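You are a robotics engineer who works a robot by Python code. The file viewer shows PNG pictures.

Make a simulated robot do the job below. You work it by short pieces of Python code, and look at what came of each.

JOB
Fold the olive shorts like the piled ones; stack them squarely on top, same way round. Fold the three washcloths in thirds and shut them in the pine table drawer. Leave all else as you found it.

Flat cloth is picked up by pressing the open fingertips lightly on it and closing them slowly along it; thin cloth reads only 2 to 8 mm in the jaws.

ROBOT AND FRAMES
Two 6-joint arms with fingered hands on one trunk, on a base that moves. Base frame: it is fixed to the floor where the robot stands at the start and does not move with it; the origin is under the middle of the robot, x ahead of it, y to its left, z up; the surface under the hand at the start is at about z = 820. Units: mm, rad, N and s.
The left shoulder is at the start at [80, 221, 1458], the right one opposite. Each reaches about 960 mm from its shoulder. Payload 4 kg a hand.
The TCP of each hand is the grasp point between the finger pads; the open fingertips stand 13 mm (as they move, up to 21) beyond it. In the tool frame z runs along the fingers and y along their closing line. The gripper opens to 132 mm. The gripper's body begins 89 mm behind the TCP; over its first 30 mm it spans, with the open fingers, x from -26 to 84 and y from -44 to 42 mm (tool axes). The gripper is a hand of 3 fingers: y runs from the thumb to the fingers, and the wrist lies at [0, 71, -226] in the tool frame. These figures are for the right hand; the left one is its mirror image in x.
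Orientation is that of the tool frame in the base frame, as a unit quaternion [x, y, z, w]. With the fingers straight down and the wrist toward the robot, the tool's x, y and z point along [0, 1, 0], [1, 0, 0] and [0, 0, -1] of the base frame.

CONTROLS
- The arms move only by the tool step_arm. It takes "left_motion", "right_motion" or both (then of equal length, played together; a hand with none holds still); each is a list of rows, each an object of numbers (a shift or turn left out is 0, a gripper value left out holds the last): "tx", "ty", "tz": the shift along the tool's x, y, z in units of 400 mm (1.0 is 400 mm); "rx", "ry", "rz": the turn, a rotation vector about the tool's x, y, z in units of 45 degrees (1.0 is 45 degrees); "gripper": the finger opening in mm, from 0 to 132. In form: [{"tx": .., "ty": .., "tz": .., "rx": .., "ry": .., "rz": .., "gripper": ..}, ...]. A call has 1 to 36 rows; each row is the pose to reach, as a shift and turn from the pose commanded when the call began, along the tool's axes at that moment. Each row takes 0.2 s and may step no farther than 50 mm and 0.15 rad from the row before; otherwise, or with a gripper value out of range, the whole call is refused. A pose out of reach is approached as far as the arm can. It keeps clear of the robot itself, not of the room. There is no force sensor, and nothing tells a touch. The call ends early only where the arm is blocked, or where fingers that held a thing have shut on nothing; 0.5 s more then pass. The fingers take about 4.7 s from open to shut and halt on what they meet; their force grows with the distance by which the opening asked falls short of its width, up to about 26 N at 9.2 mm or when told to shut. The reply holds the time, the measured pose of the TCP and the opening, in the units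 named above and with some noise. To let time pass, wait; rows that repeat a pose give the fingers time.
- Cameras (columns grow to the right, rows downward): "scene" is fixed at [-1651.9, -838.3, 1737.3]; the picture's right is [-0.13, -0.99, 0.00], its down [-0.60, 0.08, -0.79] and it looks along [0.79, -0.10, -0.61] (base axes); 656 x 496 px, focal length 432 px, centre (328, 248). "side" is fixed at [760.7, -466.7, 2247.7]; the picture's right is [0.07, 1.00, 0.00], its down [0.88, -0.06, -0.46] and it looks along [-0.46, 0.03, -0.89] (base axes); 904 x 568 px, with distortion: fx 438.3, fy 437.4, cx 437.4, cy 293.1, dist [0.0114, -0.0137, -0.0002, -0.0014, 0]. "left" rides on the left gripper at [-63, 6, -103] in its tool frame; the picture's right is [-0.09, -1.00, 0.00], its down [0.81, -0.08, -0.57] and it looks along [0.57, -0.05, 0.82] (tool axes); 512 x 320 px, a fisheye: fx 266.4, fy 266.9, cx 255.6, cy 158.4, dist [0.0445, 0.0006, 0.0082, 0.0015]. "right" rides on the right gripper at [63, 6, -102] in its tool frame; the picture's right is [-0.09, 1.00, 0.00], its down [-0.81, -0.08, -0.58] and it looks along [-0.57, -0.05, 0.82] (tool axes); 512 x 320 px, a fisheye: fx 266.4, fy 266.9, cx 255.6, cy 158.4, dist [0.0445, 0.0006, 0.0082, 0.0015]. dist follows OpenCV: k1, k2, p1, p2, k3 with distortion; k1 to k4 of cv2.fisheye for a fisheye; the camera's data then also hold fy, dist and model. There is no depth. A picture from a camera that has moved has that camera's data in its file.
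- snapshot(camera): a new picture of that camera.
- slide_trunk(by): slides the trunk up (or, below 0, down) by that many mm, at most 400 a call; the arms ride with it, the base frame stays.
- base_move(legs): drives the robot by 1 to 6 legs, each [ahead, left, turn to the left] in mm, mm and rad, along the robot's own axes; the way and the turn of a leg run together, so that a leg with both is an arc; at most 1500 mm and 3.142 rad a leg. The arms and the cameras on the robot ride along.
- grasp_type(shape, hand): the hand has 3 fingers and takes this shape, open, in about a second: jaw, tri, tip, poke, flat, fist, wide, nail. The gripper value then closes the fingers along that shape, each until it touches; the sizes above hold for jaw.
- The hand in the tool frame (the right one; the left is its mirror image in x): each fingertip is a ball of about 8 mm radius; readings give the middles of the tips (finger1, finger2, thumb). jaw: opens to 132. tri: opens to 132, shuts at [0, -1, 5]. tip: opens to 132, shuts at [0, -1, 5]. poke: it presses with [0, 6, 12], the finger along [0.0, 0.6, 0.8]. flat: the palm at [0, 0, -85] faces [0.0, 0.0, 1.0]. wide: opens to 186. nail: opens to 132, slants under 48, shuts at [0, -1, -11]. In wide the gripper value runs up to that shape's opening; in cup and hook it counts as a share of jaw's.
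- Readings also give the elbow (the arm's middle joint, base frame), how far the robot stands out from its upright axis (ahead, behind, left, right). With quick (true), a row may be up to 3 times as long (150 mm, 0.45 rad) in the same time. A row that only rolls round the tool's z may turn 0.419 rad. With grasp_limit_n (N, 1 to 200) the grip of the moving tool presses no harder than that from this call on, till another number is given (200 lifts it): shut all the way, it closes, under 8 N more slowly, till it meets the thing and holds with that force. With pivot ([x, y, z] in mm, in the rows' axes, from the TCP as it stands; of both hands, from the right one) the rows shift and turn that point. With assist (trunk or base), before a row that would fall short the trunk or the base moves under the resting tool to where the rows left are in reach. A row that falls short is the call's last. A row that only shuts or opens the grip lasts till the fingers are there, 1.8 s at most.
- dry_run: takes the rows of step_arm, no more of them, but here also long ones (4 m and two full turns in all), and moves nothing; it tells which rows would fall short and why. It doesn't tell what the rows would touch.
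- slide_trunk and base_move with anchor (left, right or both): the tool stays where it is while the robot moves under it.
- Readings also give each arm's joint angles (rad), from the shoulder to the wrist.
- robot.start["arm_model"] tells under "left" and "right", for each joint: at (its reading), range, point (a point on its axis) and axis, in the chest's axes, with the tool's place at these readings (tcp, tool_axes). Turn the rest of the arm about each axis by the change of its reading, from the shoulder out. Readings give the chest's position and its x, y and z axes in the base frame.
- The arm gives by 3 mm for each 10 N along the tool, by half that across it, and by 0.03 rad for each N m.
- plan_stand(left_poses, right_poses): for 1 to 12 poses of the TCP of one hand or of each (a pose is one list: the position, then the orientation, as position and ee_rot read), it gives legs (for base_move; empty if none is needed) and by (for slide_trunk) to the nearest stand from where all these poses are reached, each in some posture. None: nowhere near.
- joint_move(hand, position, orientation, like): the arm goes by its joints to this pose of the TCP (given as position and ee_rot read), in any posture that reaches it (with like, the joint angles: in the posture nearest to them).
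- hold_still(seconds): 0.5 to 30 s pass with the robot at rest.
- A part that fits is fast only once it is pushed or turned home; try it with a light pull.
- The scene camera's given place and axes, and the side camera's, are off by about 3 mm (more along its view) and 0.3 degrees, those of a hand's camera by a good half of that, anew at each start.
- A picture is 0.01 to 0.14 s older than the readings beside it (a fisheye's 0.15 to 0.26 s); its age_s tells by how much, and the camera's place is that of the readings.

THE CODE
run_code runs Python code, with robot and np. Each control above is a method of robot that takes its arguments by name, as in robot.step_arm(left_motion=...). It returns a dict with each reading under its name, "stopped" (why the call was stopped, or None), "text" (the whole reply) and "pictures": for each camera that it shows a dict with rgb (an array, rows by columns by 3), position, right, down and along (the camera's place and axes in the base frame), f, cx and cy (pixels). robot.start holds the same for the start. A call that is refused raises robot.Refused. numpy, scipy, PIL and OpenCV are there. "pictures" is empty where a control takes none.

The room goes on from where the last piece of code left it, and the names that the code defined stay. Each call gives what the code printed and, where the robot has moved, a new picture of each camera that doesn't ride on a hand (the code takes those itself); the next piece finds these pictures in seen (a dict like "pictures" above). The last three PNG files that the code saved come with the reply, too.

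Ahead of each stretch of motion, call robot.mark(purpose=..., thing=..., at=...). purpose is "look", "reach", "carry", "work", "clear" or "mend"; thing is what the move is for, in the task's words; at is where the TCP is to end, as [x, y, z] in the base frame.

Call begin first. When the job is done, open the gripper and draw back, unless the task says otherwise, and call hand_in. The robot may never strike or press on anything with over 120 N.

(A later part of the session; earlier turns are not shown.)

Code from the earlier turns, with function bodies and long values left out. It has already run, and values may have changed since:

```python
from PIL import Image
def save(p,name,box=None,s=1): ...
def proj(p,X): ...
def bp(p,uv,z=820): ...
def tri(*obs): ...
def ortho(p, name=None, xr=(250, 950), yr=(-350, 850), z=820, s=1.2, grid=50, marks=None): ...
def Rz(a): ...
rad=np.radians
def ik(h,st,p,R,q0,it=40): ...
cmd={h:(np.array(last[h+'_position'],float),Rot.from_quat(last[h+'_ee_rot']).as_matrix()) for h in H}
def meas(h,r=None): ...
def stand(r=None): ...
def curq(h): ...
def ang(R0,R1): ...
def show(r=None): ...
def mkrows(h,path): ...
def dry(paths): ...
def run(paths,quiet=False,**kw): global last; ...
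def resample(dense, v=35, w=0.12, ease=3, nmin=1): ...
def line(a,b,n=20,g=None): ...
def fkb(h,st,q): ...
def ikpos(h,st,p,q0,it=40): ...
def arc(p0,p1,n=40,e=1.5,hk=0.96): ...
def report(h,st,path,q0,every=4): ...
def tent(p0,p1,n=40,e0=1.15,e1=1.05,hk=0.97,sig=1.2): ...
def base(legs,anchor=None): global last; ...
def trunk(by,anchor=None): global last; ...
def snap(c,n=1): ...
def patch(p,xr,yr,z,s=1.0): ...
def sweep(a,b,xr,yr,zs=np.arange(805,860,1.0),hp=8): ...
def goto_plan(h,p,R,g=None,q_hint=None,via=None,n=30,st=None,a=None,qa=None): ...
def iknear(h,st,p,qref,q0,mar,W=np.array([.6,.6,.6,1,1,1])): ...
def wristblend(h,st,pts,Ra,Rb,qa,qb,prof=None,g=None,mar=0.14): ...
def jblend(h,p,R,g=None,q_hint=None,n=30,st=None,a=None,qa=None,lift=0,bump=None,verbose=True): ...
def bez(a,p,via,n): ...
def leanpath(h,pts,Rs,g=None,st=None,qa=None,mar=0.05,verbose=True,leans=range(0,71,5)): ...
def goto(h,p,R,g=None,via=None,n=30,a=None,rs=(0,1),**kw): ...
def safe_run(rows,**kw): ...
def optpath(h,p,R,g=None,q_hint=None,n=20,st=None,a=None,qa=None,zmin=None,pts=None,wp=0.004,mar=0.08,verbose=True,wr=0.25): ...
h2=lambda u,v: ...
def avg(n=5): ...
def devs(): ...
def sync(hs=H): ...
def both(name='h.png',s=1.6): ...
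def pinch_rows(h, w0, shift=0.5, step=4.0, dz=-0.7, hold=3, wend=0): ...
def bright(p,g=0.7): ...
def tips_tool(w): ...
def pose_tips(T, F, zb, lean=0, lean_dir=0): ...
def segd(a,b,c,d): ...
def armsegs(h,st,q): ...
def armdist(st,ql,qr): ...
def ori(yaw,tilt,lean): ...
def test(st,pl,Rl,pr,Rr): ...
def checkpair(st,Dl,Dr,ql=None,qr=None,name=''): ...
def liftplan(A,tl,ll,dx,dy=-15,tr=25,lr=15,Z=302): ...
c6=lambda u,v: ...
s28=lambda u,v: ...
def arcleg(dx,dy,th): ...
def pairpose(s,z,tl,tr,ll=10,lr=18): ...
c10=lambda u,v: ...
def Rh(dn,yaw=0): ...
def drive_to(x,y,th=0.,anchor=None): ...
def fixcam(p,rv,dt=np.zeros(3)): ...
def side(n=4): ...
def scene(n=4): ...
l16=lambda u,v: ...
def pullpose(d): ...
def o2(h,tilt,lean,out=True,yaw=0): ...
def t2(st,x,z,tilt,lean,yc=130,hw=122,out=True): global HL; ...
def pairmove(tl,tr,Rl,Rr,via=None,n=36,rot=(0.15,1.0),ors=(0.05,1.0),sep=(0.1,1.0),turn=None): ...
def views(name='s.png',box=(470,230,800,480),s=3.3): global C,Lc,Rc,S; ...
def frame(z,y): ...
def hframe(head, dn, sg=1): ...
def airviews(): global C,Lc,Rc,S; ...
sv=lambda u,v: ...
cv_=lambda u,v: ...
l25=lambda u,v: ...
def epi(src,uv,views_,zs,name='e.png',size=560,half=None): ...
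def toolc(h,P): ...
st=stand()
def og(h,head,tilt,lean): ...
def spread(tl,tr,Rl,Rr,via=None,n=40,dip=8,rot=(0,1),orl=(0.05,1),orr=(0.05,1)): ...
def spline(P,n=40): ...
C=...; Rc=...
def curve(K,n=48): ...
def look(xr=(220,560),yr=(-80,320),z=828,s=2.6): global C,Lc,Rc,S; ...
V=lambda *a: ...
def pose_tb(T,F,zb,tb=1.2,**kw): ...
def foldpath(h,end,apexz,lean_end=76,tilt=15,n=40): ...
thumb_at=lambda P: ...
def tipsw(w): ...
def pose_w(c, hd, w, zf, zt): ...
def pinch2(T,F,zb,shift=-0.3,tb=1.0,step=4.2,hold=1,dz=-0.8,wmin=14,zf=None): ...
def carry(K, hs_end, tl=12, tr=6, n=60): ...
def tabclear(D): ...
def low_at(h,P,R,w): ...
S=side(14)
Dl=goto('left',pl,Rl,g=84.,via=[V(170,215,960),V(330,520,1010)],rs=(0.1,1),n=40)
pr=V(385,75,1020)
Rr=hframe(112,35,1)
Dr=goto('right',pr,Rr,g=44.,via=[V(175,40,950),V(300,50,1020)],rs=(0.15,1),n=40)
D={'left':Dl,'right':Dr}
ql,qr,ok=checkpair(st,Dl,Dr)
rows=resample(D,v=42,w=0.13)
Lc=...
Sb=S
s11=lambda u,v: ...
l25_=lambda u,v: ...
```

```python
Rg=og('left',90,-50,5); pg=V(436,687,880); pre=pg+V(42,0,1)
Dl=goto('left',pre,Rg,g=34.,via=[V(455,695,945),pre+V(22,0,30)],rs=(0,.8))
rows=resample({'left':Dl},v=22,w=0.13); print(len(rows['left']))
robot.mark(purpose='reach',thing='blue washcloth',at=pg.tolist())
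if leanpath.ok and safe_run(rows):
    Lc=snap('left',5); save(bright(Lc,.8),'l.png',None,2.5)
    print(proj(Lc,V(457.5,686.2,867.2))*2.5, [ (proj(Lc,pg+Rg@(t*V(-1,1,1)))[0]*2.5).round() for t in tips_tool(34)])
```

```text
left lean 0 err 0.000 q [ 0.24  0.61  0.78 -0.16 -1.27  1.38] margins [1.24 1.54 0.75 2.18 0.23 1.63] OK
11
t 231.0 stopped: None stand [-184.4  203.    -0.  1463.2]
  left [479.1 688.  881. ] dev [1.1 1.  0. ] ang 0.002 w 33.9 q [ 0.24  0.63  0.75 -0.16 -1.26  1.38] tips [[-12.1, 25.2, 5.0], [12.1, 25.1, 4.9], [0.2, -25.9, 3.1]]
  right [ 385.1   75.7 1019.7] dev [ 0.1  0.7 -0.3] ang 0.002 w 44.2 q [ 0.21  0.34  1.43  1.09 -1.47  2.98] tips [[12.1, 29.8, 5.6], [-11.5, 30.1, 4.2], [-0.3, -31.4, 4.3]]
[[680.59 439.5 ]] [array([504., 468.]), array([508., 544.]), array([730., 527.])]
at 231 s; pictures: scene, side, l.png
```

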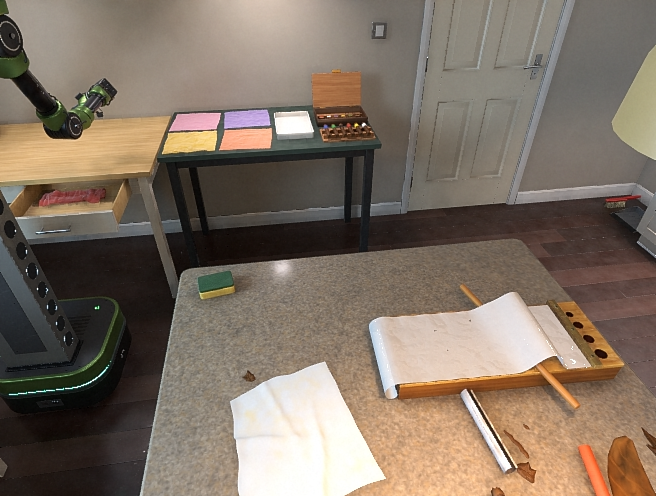

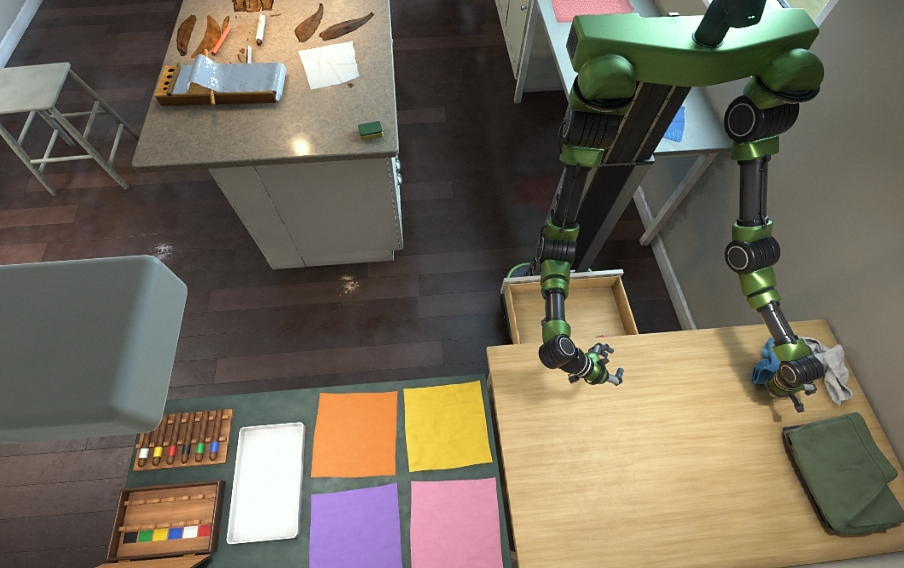

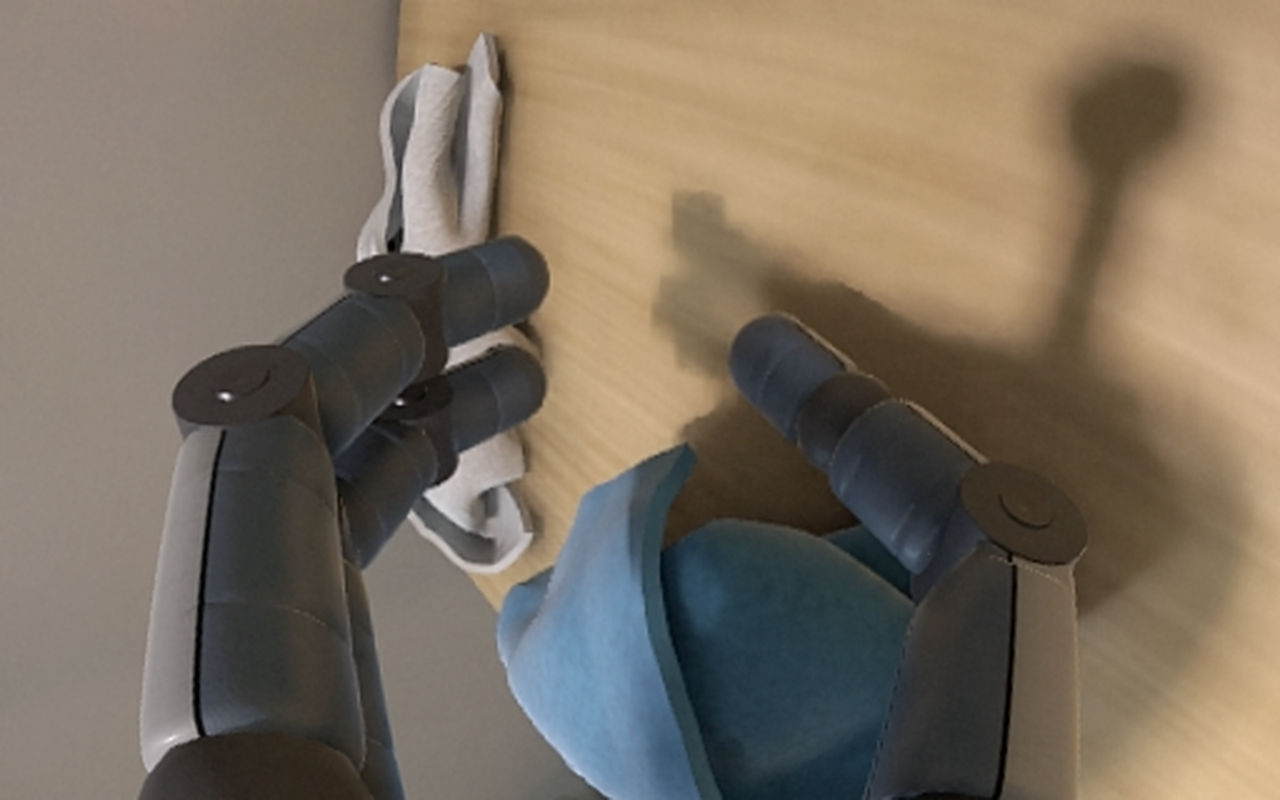

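```python
rows=[(V(471,687,881),Rg,34.),(V(459,687,880.5),Rg,34.),(V(449,687.5,881),Rg,34.),(V(443,688,883),Rg,30.),(V(438,689,884.5),Rg,26.),(V(435,689,885),Rg,21.),(V(434,689,885),Rg,16.),(V(434,689,884),Rg,11.),(V(434,689,884),Rg,5.),(V(434,689,884),Rg,0.),(V(434,689,884),Rg,0.)]
if safe_run({'left':rows}):
    Lc=snap('left',4); save(bright(Lc,.8),'l.png',None,2.5)
```

```text
t 233.4 stopped: None stand [-184.4  203.    -0.  1463.2]
  left [434.4 690.2 883.6] dev [ 0.4  1.2 -0.4] ang 0.002 w 10.1 q [ 0.26  0.46  1.05 -0.15 -1.38  1.34] tips [[-11.5, 1.3, 0.1], [12.4, 7.5, 2.8], [-0.5, -3.5, -1.1]]
  right [ 385.1   75.7 1019.8] dev [ 0.1  0.7 -0.2] ang 0.002 w 44.2 q [ 0.21  0.34  1.43  1.09 -1.47  2.98] tips [[12.1, 29.8, 5.6], [-11.5, 30.1, 4.2], [-0.3, -31.4, 4.3]]
at 233 s; pictures: scene, side, l.png
```

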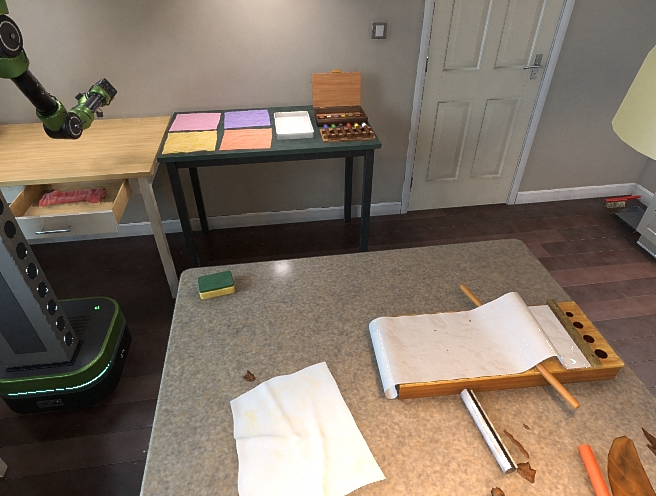

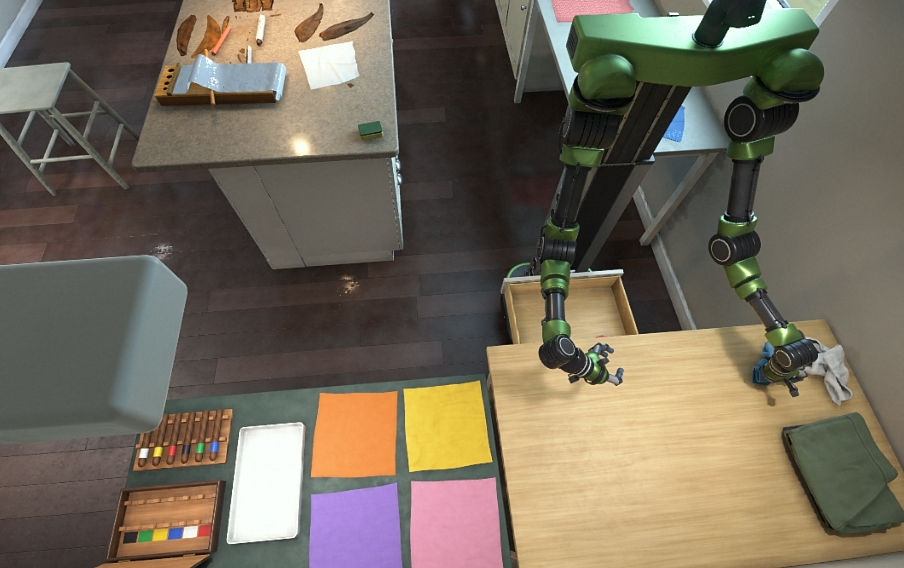

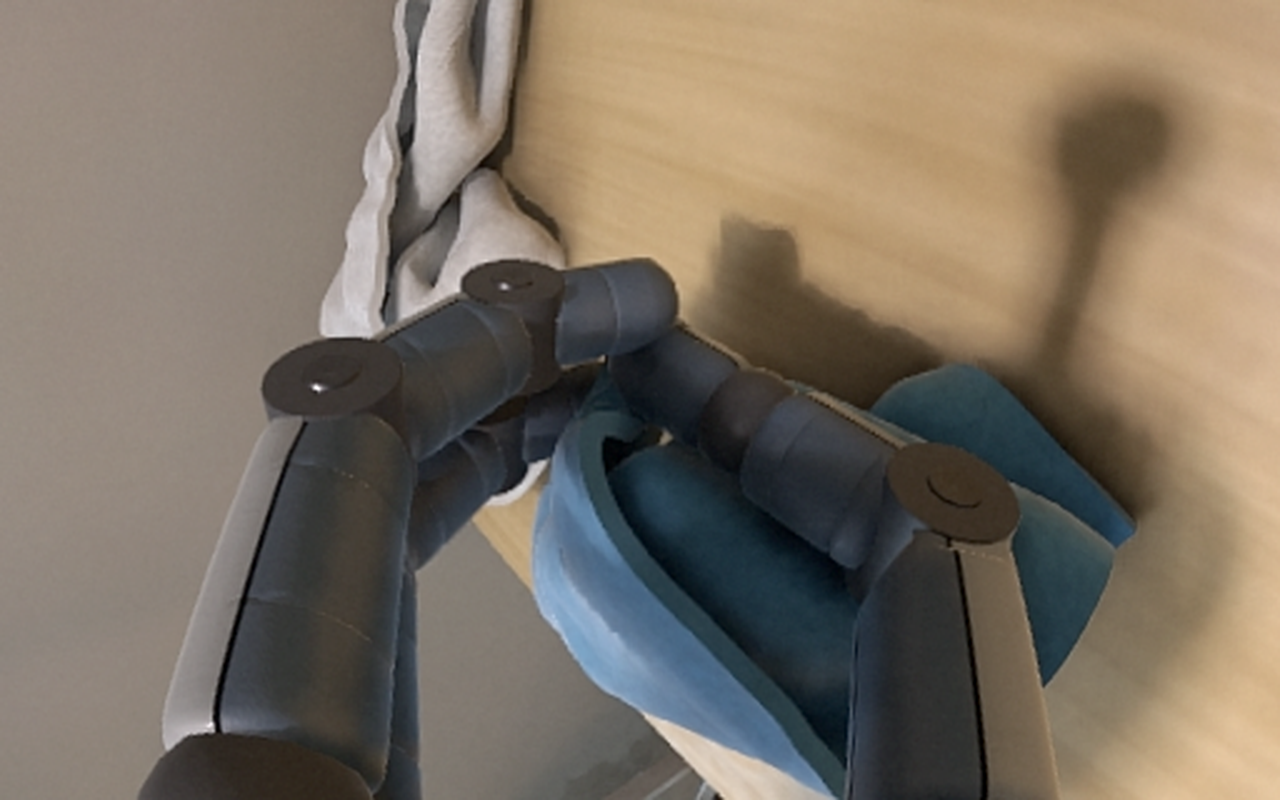

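```python
Lc=snap('left',8); save(bright(Lc,.5),'l.png',(190,90,330,230),7)
S=side(6); save(bright(S,.7),'s.png',(740,328,830,412),11)
```

```text
at 233 s; pictures: l.png, s.png
```

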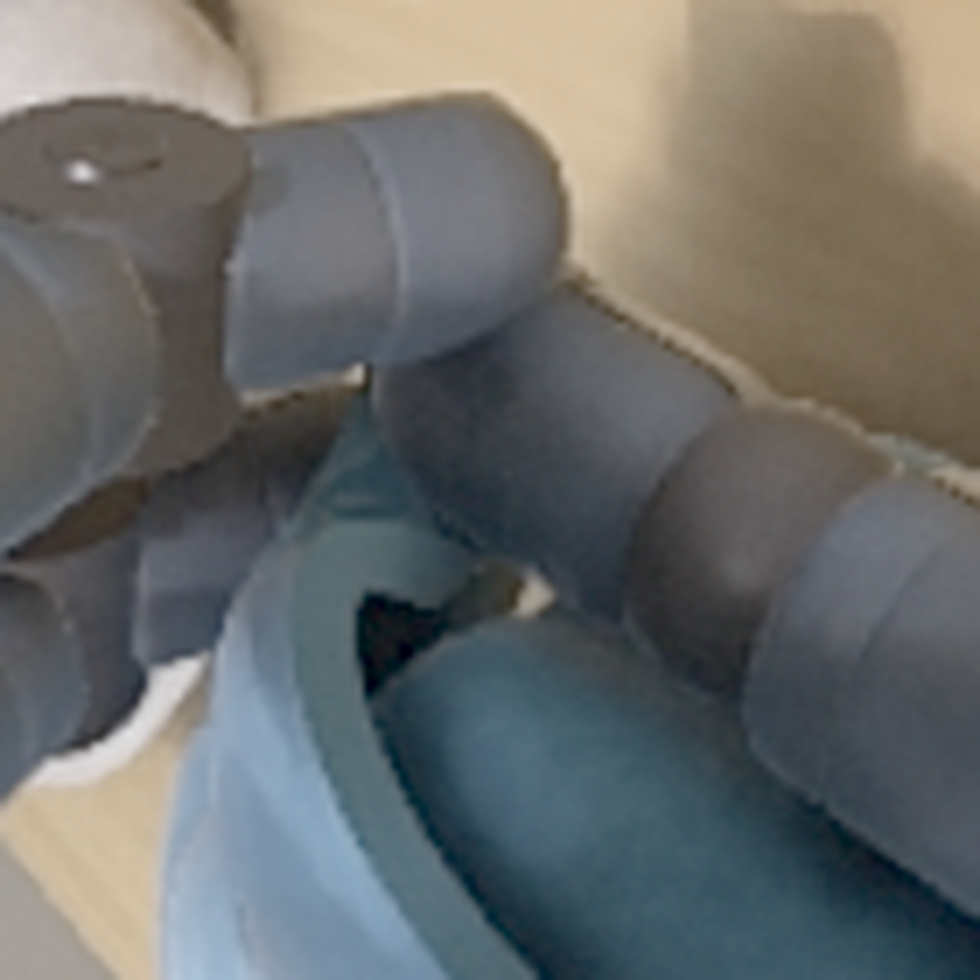

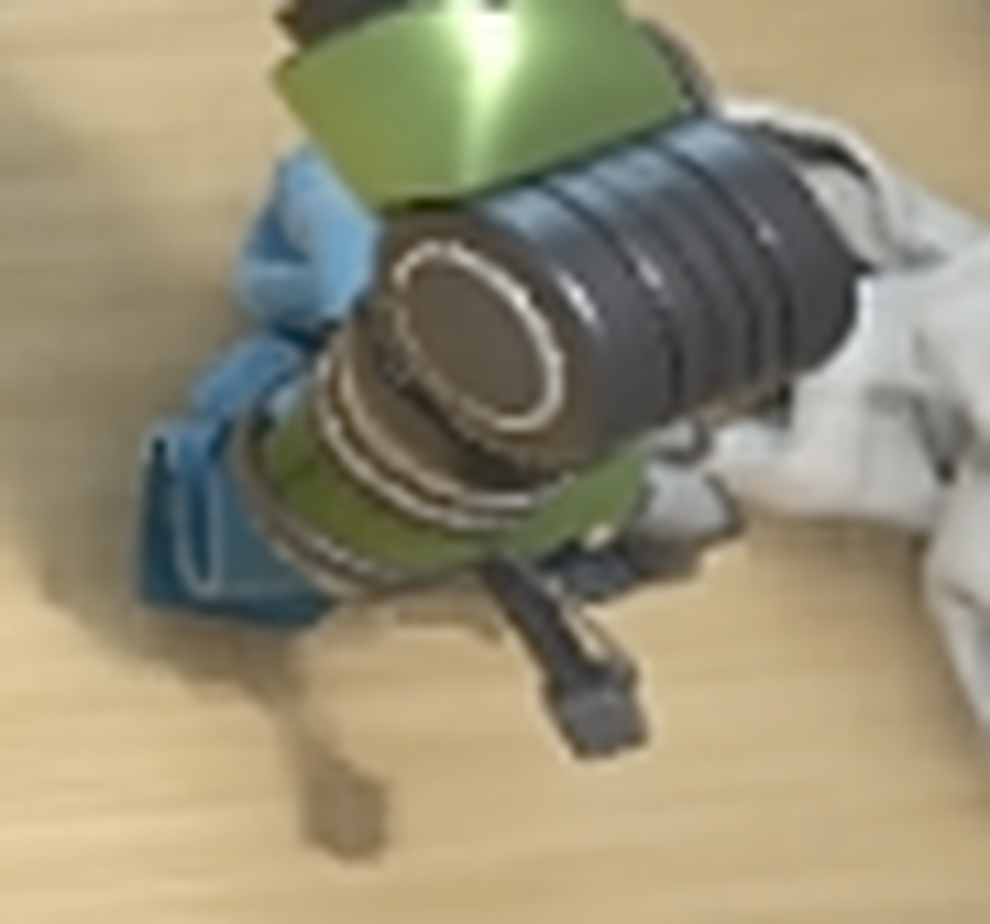

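```python
robot.mark(purpose='mend',thing='blue washcloth',at=[428,688,880])
rows=[(V(434,689,884),Rg,14.),(V(435,689,882.5),Rg,20.),(V(436,688,881),Rg,26.),(V(437,687,879),Rg,32.),(V(437,687,878),Rg,38.),(V(437,687,878),Rg,38.)]
if safe_run({'left':rows}):
    Lc=snap('left',5); save(bright(Lc,.6),'l.png',(130,70,400,300),4.5)
```

```text
t 235.3 stopped: None stand [-184.4  203.    -0.  1463.2]
  left [437.2 687.7 878.3] dev [0.2 0.7 0.3] ang 0.002 w 36.4 q [ 0.26  0.47  1.02 -0.15 -1.36  1.35] tips [[-12.1, 26.5, 4.7], [12.1, 27.7, 6.0], [-0.1, -28.7, 5.4]]
  right [ 385.1   75.7 1019.8] dev [ 0.1  0.7 -0.2] ang 0.002 w 44.2 q [ 0.21  0.34  1.43  1.09 -1.47  2.98] tips [[12.1, 29.8, 5.6], [-11.5, 30.1, 4.2], [-0.3, -31.4, 4.3]]
at 235 s; pictures: scene, side, l.png
```

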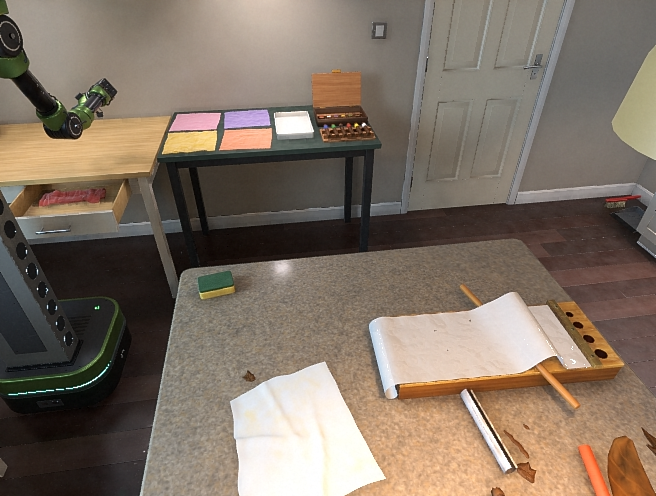

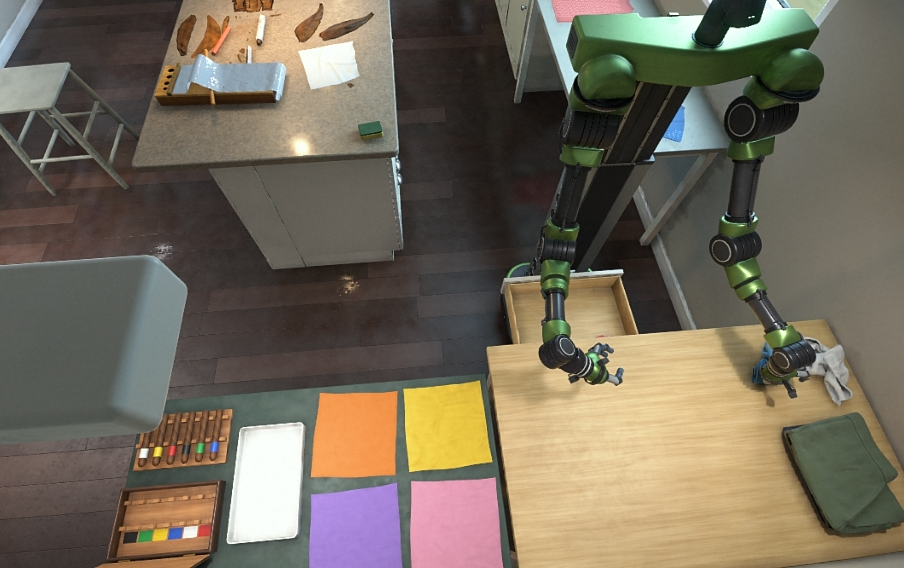

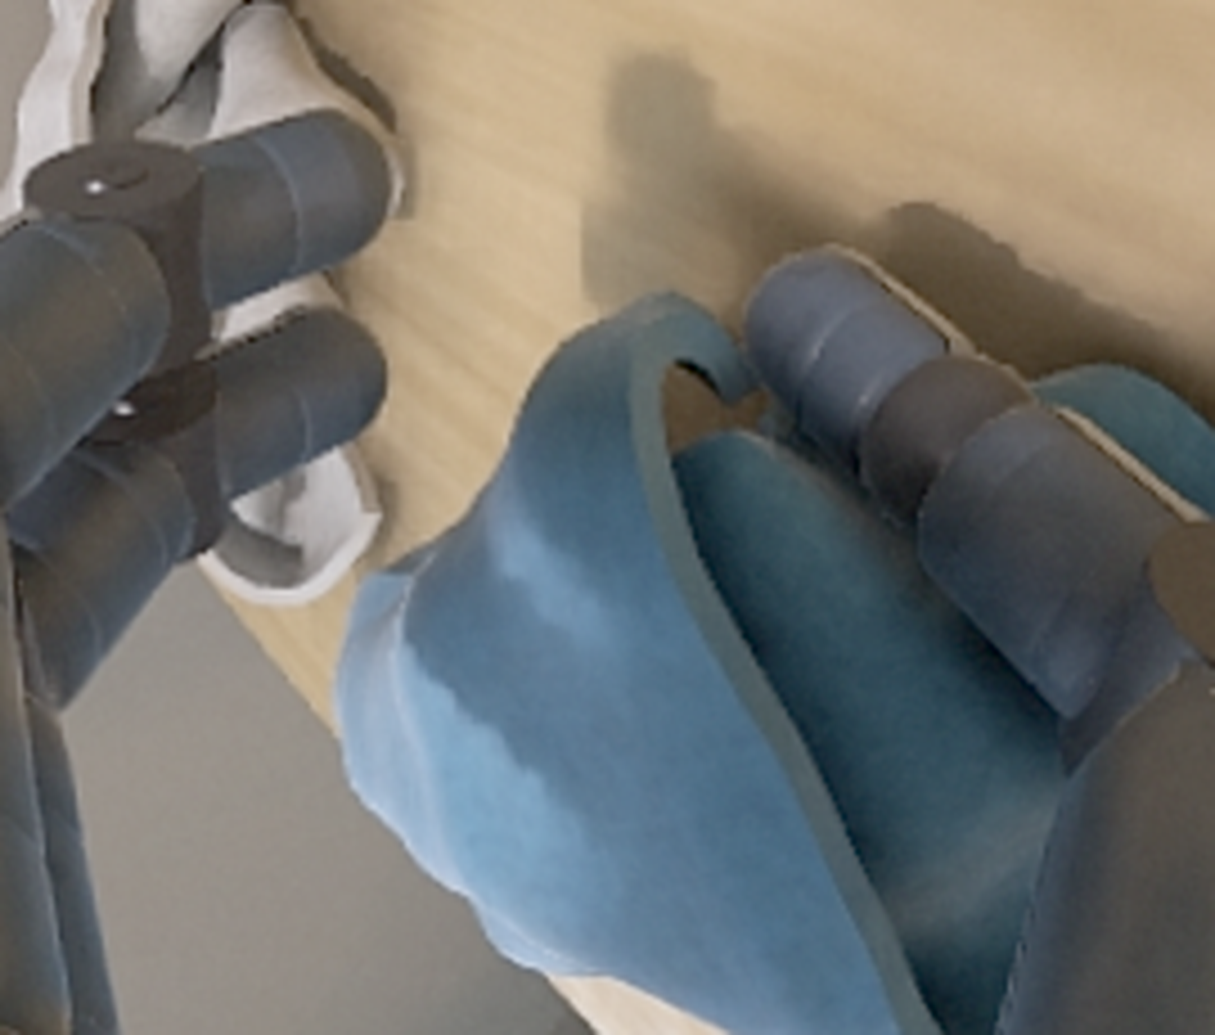

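```python
p0=cmd['left'][0]; T_=lambda x,y,z:p0+Rg@V(x,y,z)
rows=[(T_(1,-4,0),Rg,None),(T_(7,-6,1),Rg,None),(T_(15,-6,3),Rg,None),(T_(21,-5,5),Rg,None),(T_(23,-3,5),Rg,None)]
if safe_run({'left':rows}):
    Lc=snap('left',5); save(bright(Lc,.6),'l.png',(130,70,400,300),4.5)
```

```text
t 236.7 stopped: None stand [-184.3  203.    -0.  1463.2]
  left [415.3 689.7 870.2] dev [ 0.73  0.8  -0.3 ] ang 0.002 w 36.7 q [ 0.27  0.4   1.1  -0.15 -1.37  1.33] tips [[-12.1, 26.5, 4.7], [12.1, 27.7, 6.0], [-0.1, -28.7, 5.4]]
  right [ 385.1   75.7 1019.7] dev [ 0.1  0.7 -0.3] ang 0.002 w 44.2 q [ 0.21  0.34  1.43  1.09 -1.47  2.98] tips [[12.1, 29.8, 5.6], [-11.5, 30.1, 4.2], [-0.3, -31.4, 4.3]]
at 237 s; pictures: scene, side, l.png
```

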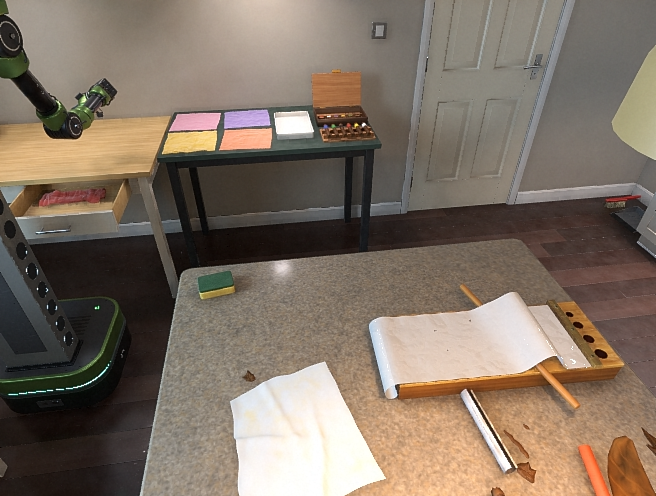

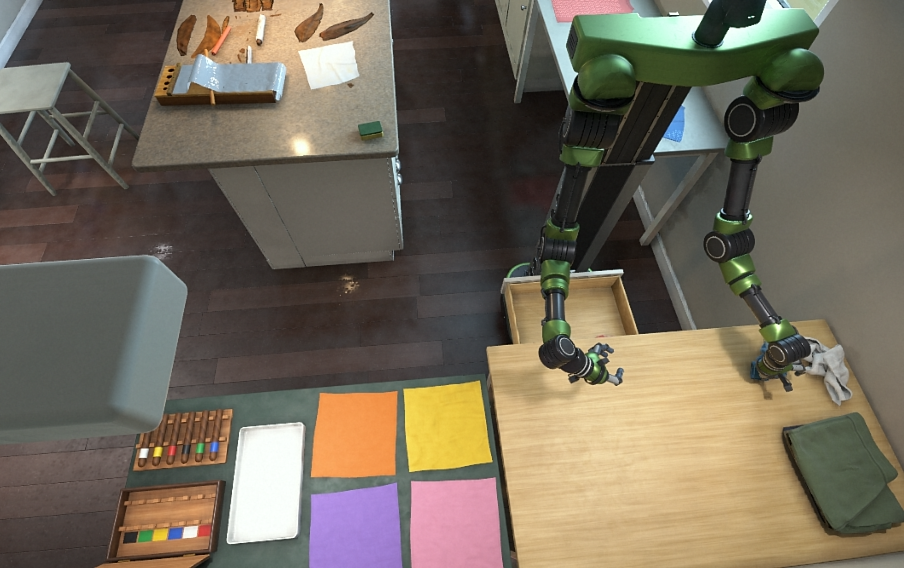

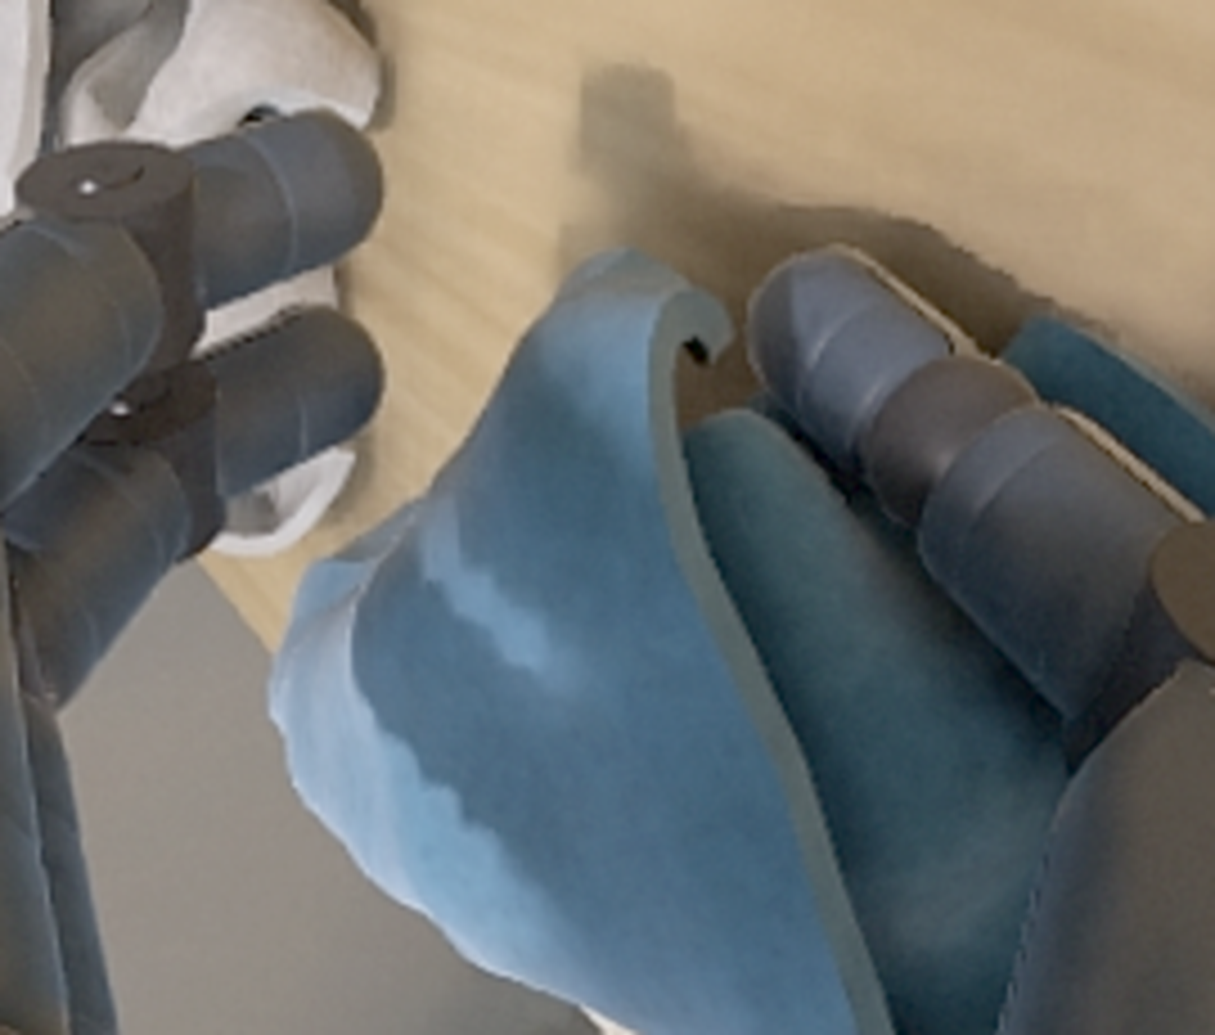

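```python
p0=cmd['left'][0]; Rg2=Rg@Rz(rad(-20)); th0=p0+Rg@V(0,-28,4)
pA=th0-Rg@Rz(rad(-10))@V(0,-28,4); pB=th0-Rg2@V(0,-28,4)+Rg@V(0,0,2)
rows=[(pA,Rg@Rz(rad(-7)),None),(pB,Rg@Rz(rad(-14)),None),(pB,Rg2,None)]
for i,w in enumerate((32,27,22,17,12,6,0,0,0)):
    f=min(1,(i+1)/5); rows.append((pB+Rg@V(3,-3,2)*f,Rg2,float(w)))
if safe_run({'left':rows}):
    Lc=snap('left',5); save(bright(Lc,.6),'l.png',(130,70,400,300),4.5)
```

```text
t 239.8 stopped: None stand [-184.4  203.    -0.  1463.2]
  left [402.5 689.9 863.3] dev [-0.08  0.95  0.03] ang 0.006 w 10.9 q [ 0.28  0.3   1.22 -0.12 -1.16  1.57] tips [[-12.5, 8.3, 2.7], [12.0, 8.3, 3.7], [0.1, -6.8, 0.2]]
  right [ 385.1   75.7 1019.7] dev [ 0.1  0.7 -0.3] ang 0.002 w 44.2 q [ 0.21  0.34  1.43  1.09 -1.47  2.98] tips [[12.1, 29.8, 5.6], [-11.5, 30.1, 4.2], [-0.3, -31.4, 4.3]]
at 240 s; pictures: scene, side, l.png
```

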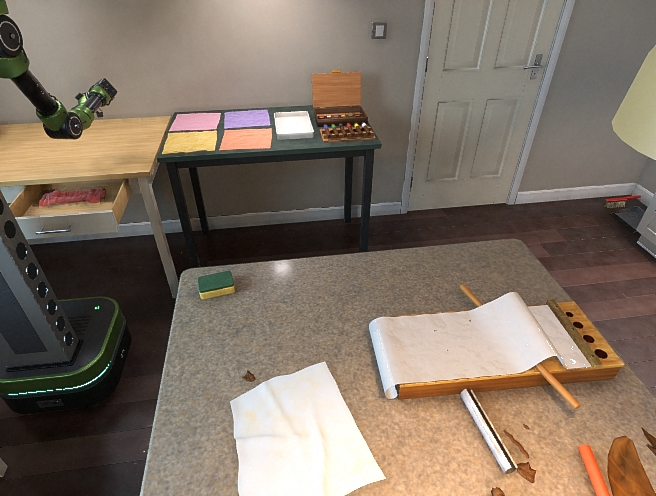

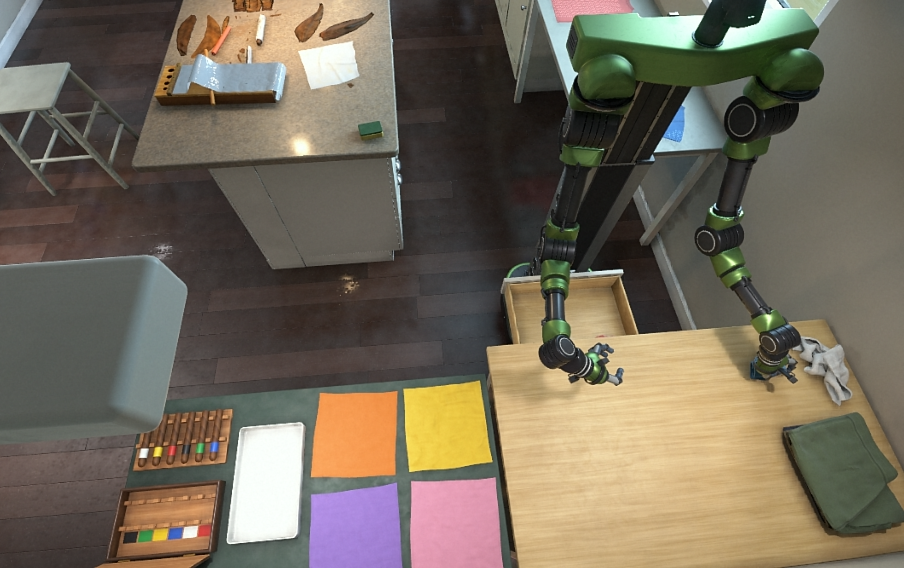

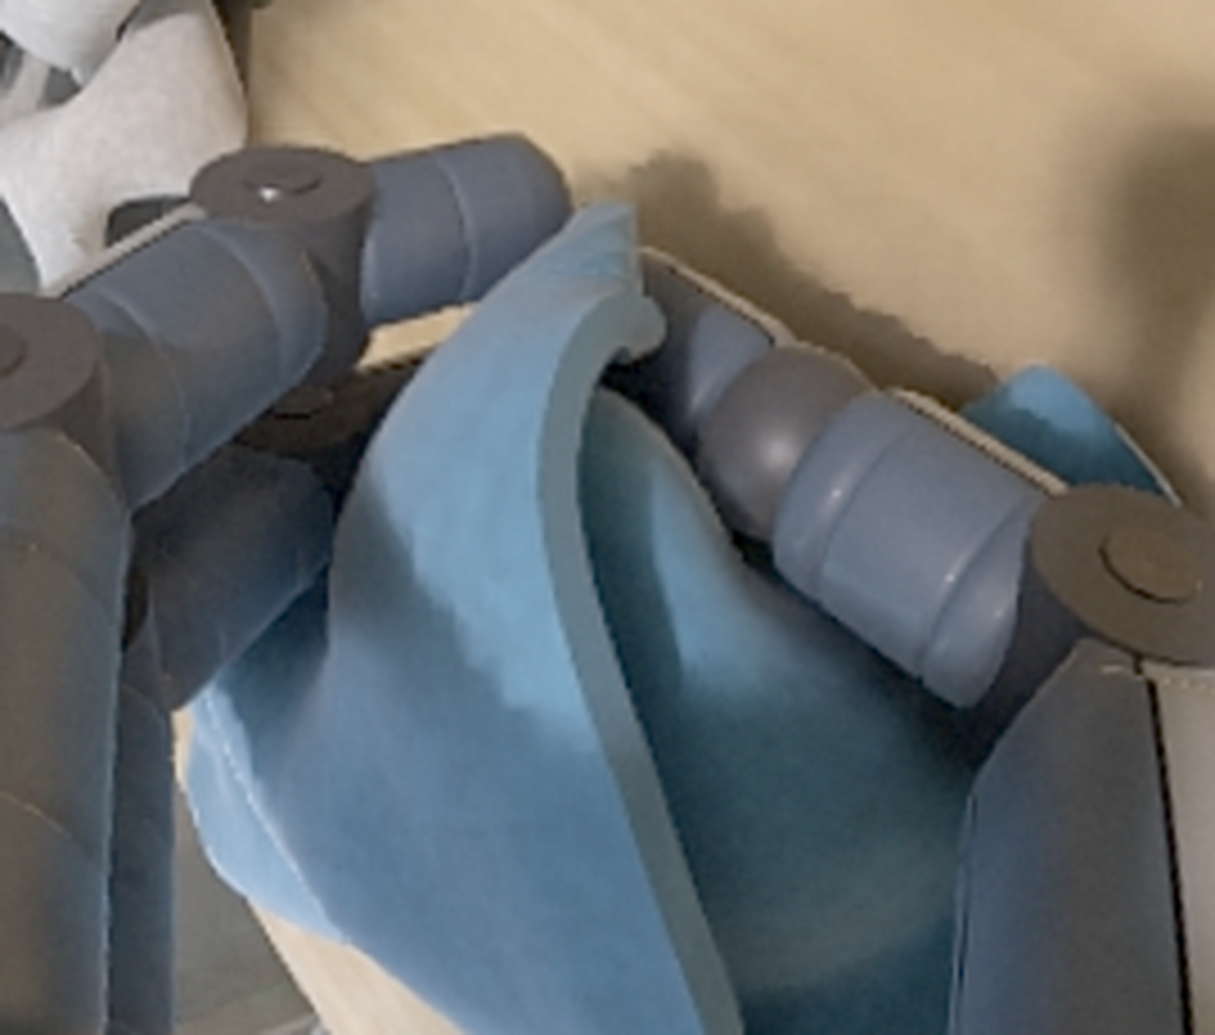

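```python
ph=V(360,255,1240); Rh_=Rz(rad(-10))@og('left',90,5,64)
Dl=goto('left',ph,Rh_,via=[V(425,660,1080),V(400,480,1250)],rs=(0.05,.85),n=40)
rows=resample({'left':Dl},v=32,w=0.12,ease=4); print(len(rows['left']))
ql,qr,ok=checkpair(st,Dl,[cmd['right']]*len(Dl))
def airv(hh='left'):
    global S,C,Lc,Rc
    S=side(5); C=scene(5); Lc=snap('left',3); Rc=snap('right',3)
    c=(cmd[hh][0]+np.array([0,0,-220])); u,v=proj(S,c)[0]; u2,v2=proj(C,c)[0]; u2=max(u2,40)
    airviews.sb=(int(u)-65,int(v)-55); airviews.cb=(int(u2)-40,int(v2)-55)
    a=Image.fromarray(bright(S,.8)['rgb']).crop((int(u)-65,int(v)-55,int(u)+65,int(v)+55)).resize((130*7,110*7),Image.LANCZOS)
    b=Image.fromarray(bright(C,.8)['rgb']).crop((int(u2)-40,int(v2)-55,int(u2)+40,int(v2)+55)).resize((80*7,110*7),Image.LANCZOS)
    Image.fromarray(np.hstack([a,b])).save('s.png')
    save(bright(Lc,.75),'l.png',None,1.8 if hh=='left' else 2.5); save(bright(Rc,.75),'r.png',None,2.5 if hh=='left' else 1.8)
if ok:
    robot.mark(purpose='carry',thing='blue washcloth',at=ph.tolist())
    if safe_run(rows):
        import time; time.sleep(1.5); airv()
```

```text
left lean 0 err 0.000 q [-0.15  0.03  2.46  0.81 -1.44  1.42] margins [1.51 1.18 0.11 1.78 0.25 1.48] OK
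23
 errL 0.000 errR 0.000 marL [1.51 1.18 0.11 1.78 0.25 1.43] marR [1.66 1.48 1.13 1.78 0.53 0.01] dist 285
t 245.6 stopped: None stand [-184.4  203.    -0.  1463.2]
  left [ 359.6  256.4 1239.9] dev [-0.4  1.4 -0.1] ang 0.004 w 10.1 q [-0.15  0.03  2.45  0.82 -1.44  1.41] tips [[-12.2, 7.7, 1.4], [12.5, 5.9, 1.9], [1.0, -5.6, 0.5]]
  right [ 385.1   75.1 1019.7] dev [ 0.1  0.1 -0.3] ang 0.004 w 44.2 q [ 0.21  0.34  1.42  1.09 -1.47  2.98] tips [[12.1, 29.8, 5.6], [-11.5, 30.1, 4.2], [-0.3, -31.4, 4.3]]
at 248 s; pictures: scene, side, s.png, l.png, r.png
```

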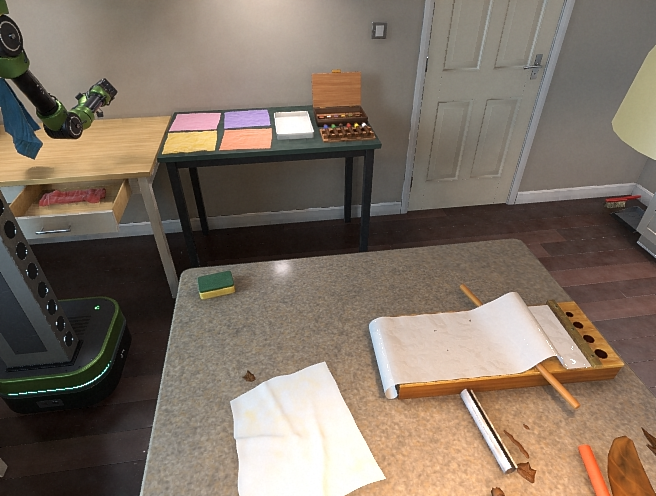

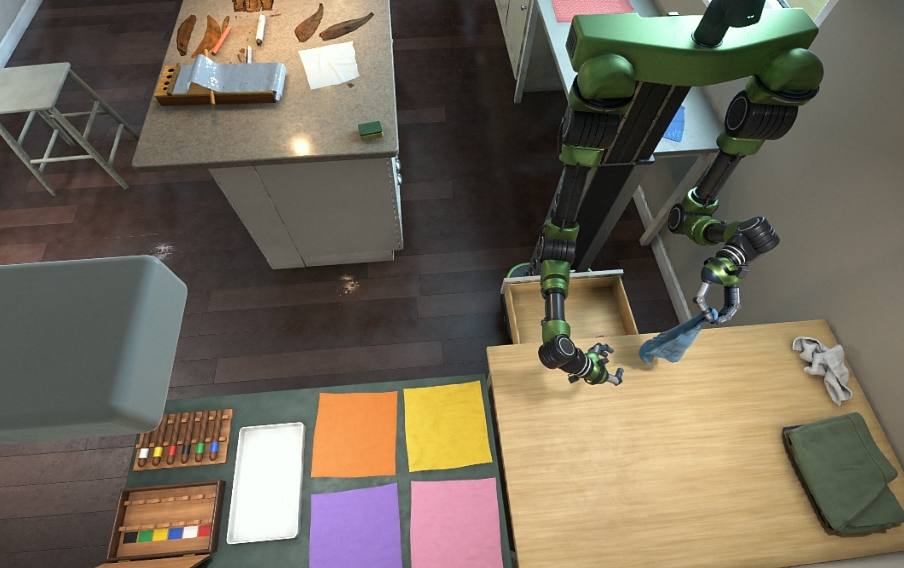

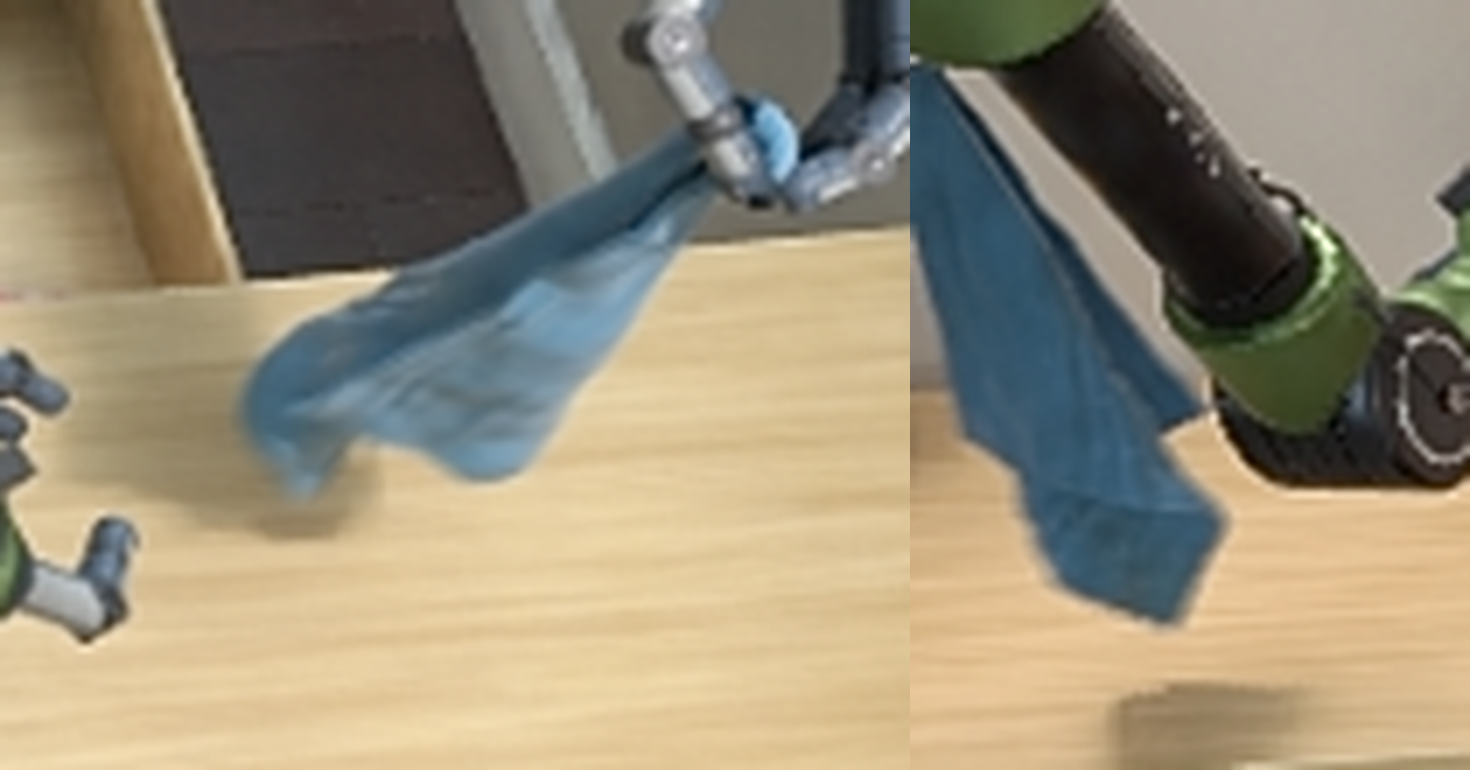

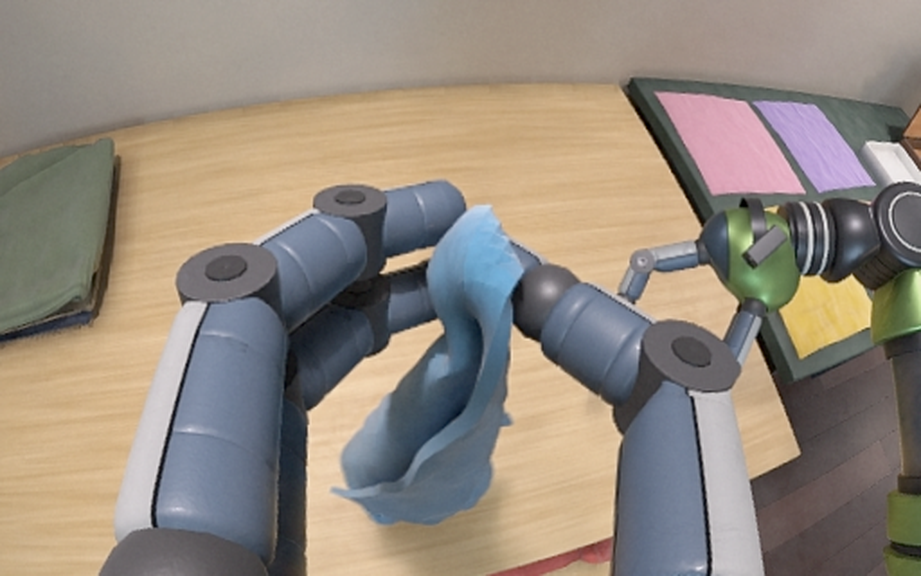

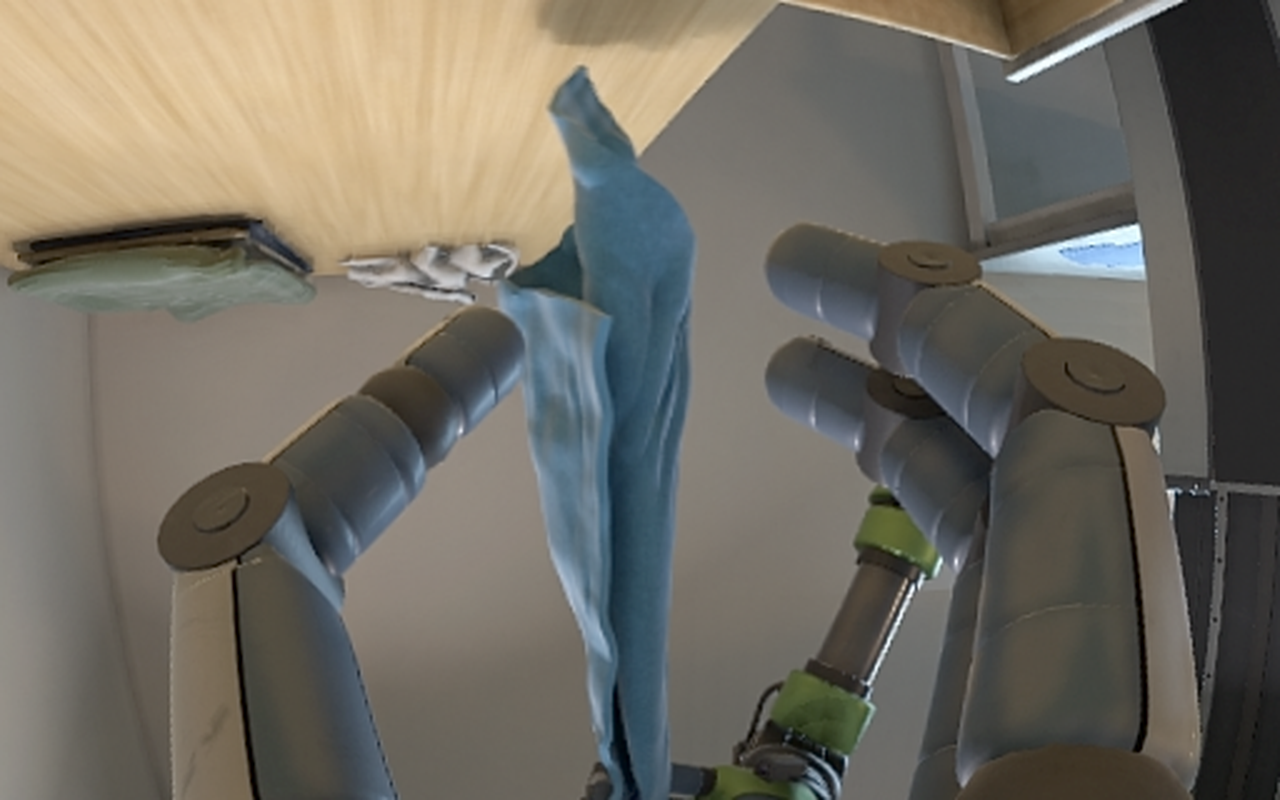

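```python
time.sleep(1.0); airv()
svp=lambda u,v:(airviews.sb[0]+u/7-.5,airviews.sb[1]+v/7-.5); cvp=lambda u,v:(airviews.cb[0]+(u-910)/7-.5,airviews.cb[1]+v/7-.5)
save(bright(Rc,.7),'r.png',(170,10,330,230),4.5); save(bright(Lc,.7),'l.png',(160,100,320,310),4.5)
```

```text
at 252 s; pictures: s.png, r.png, l.png
```

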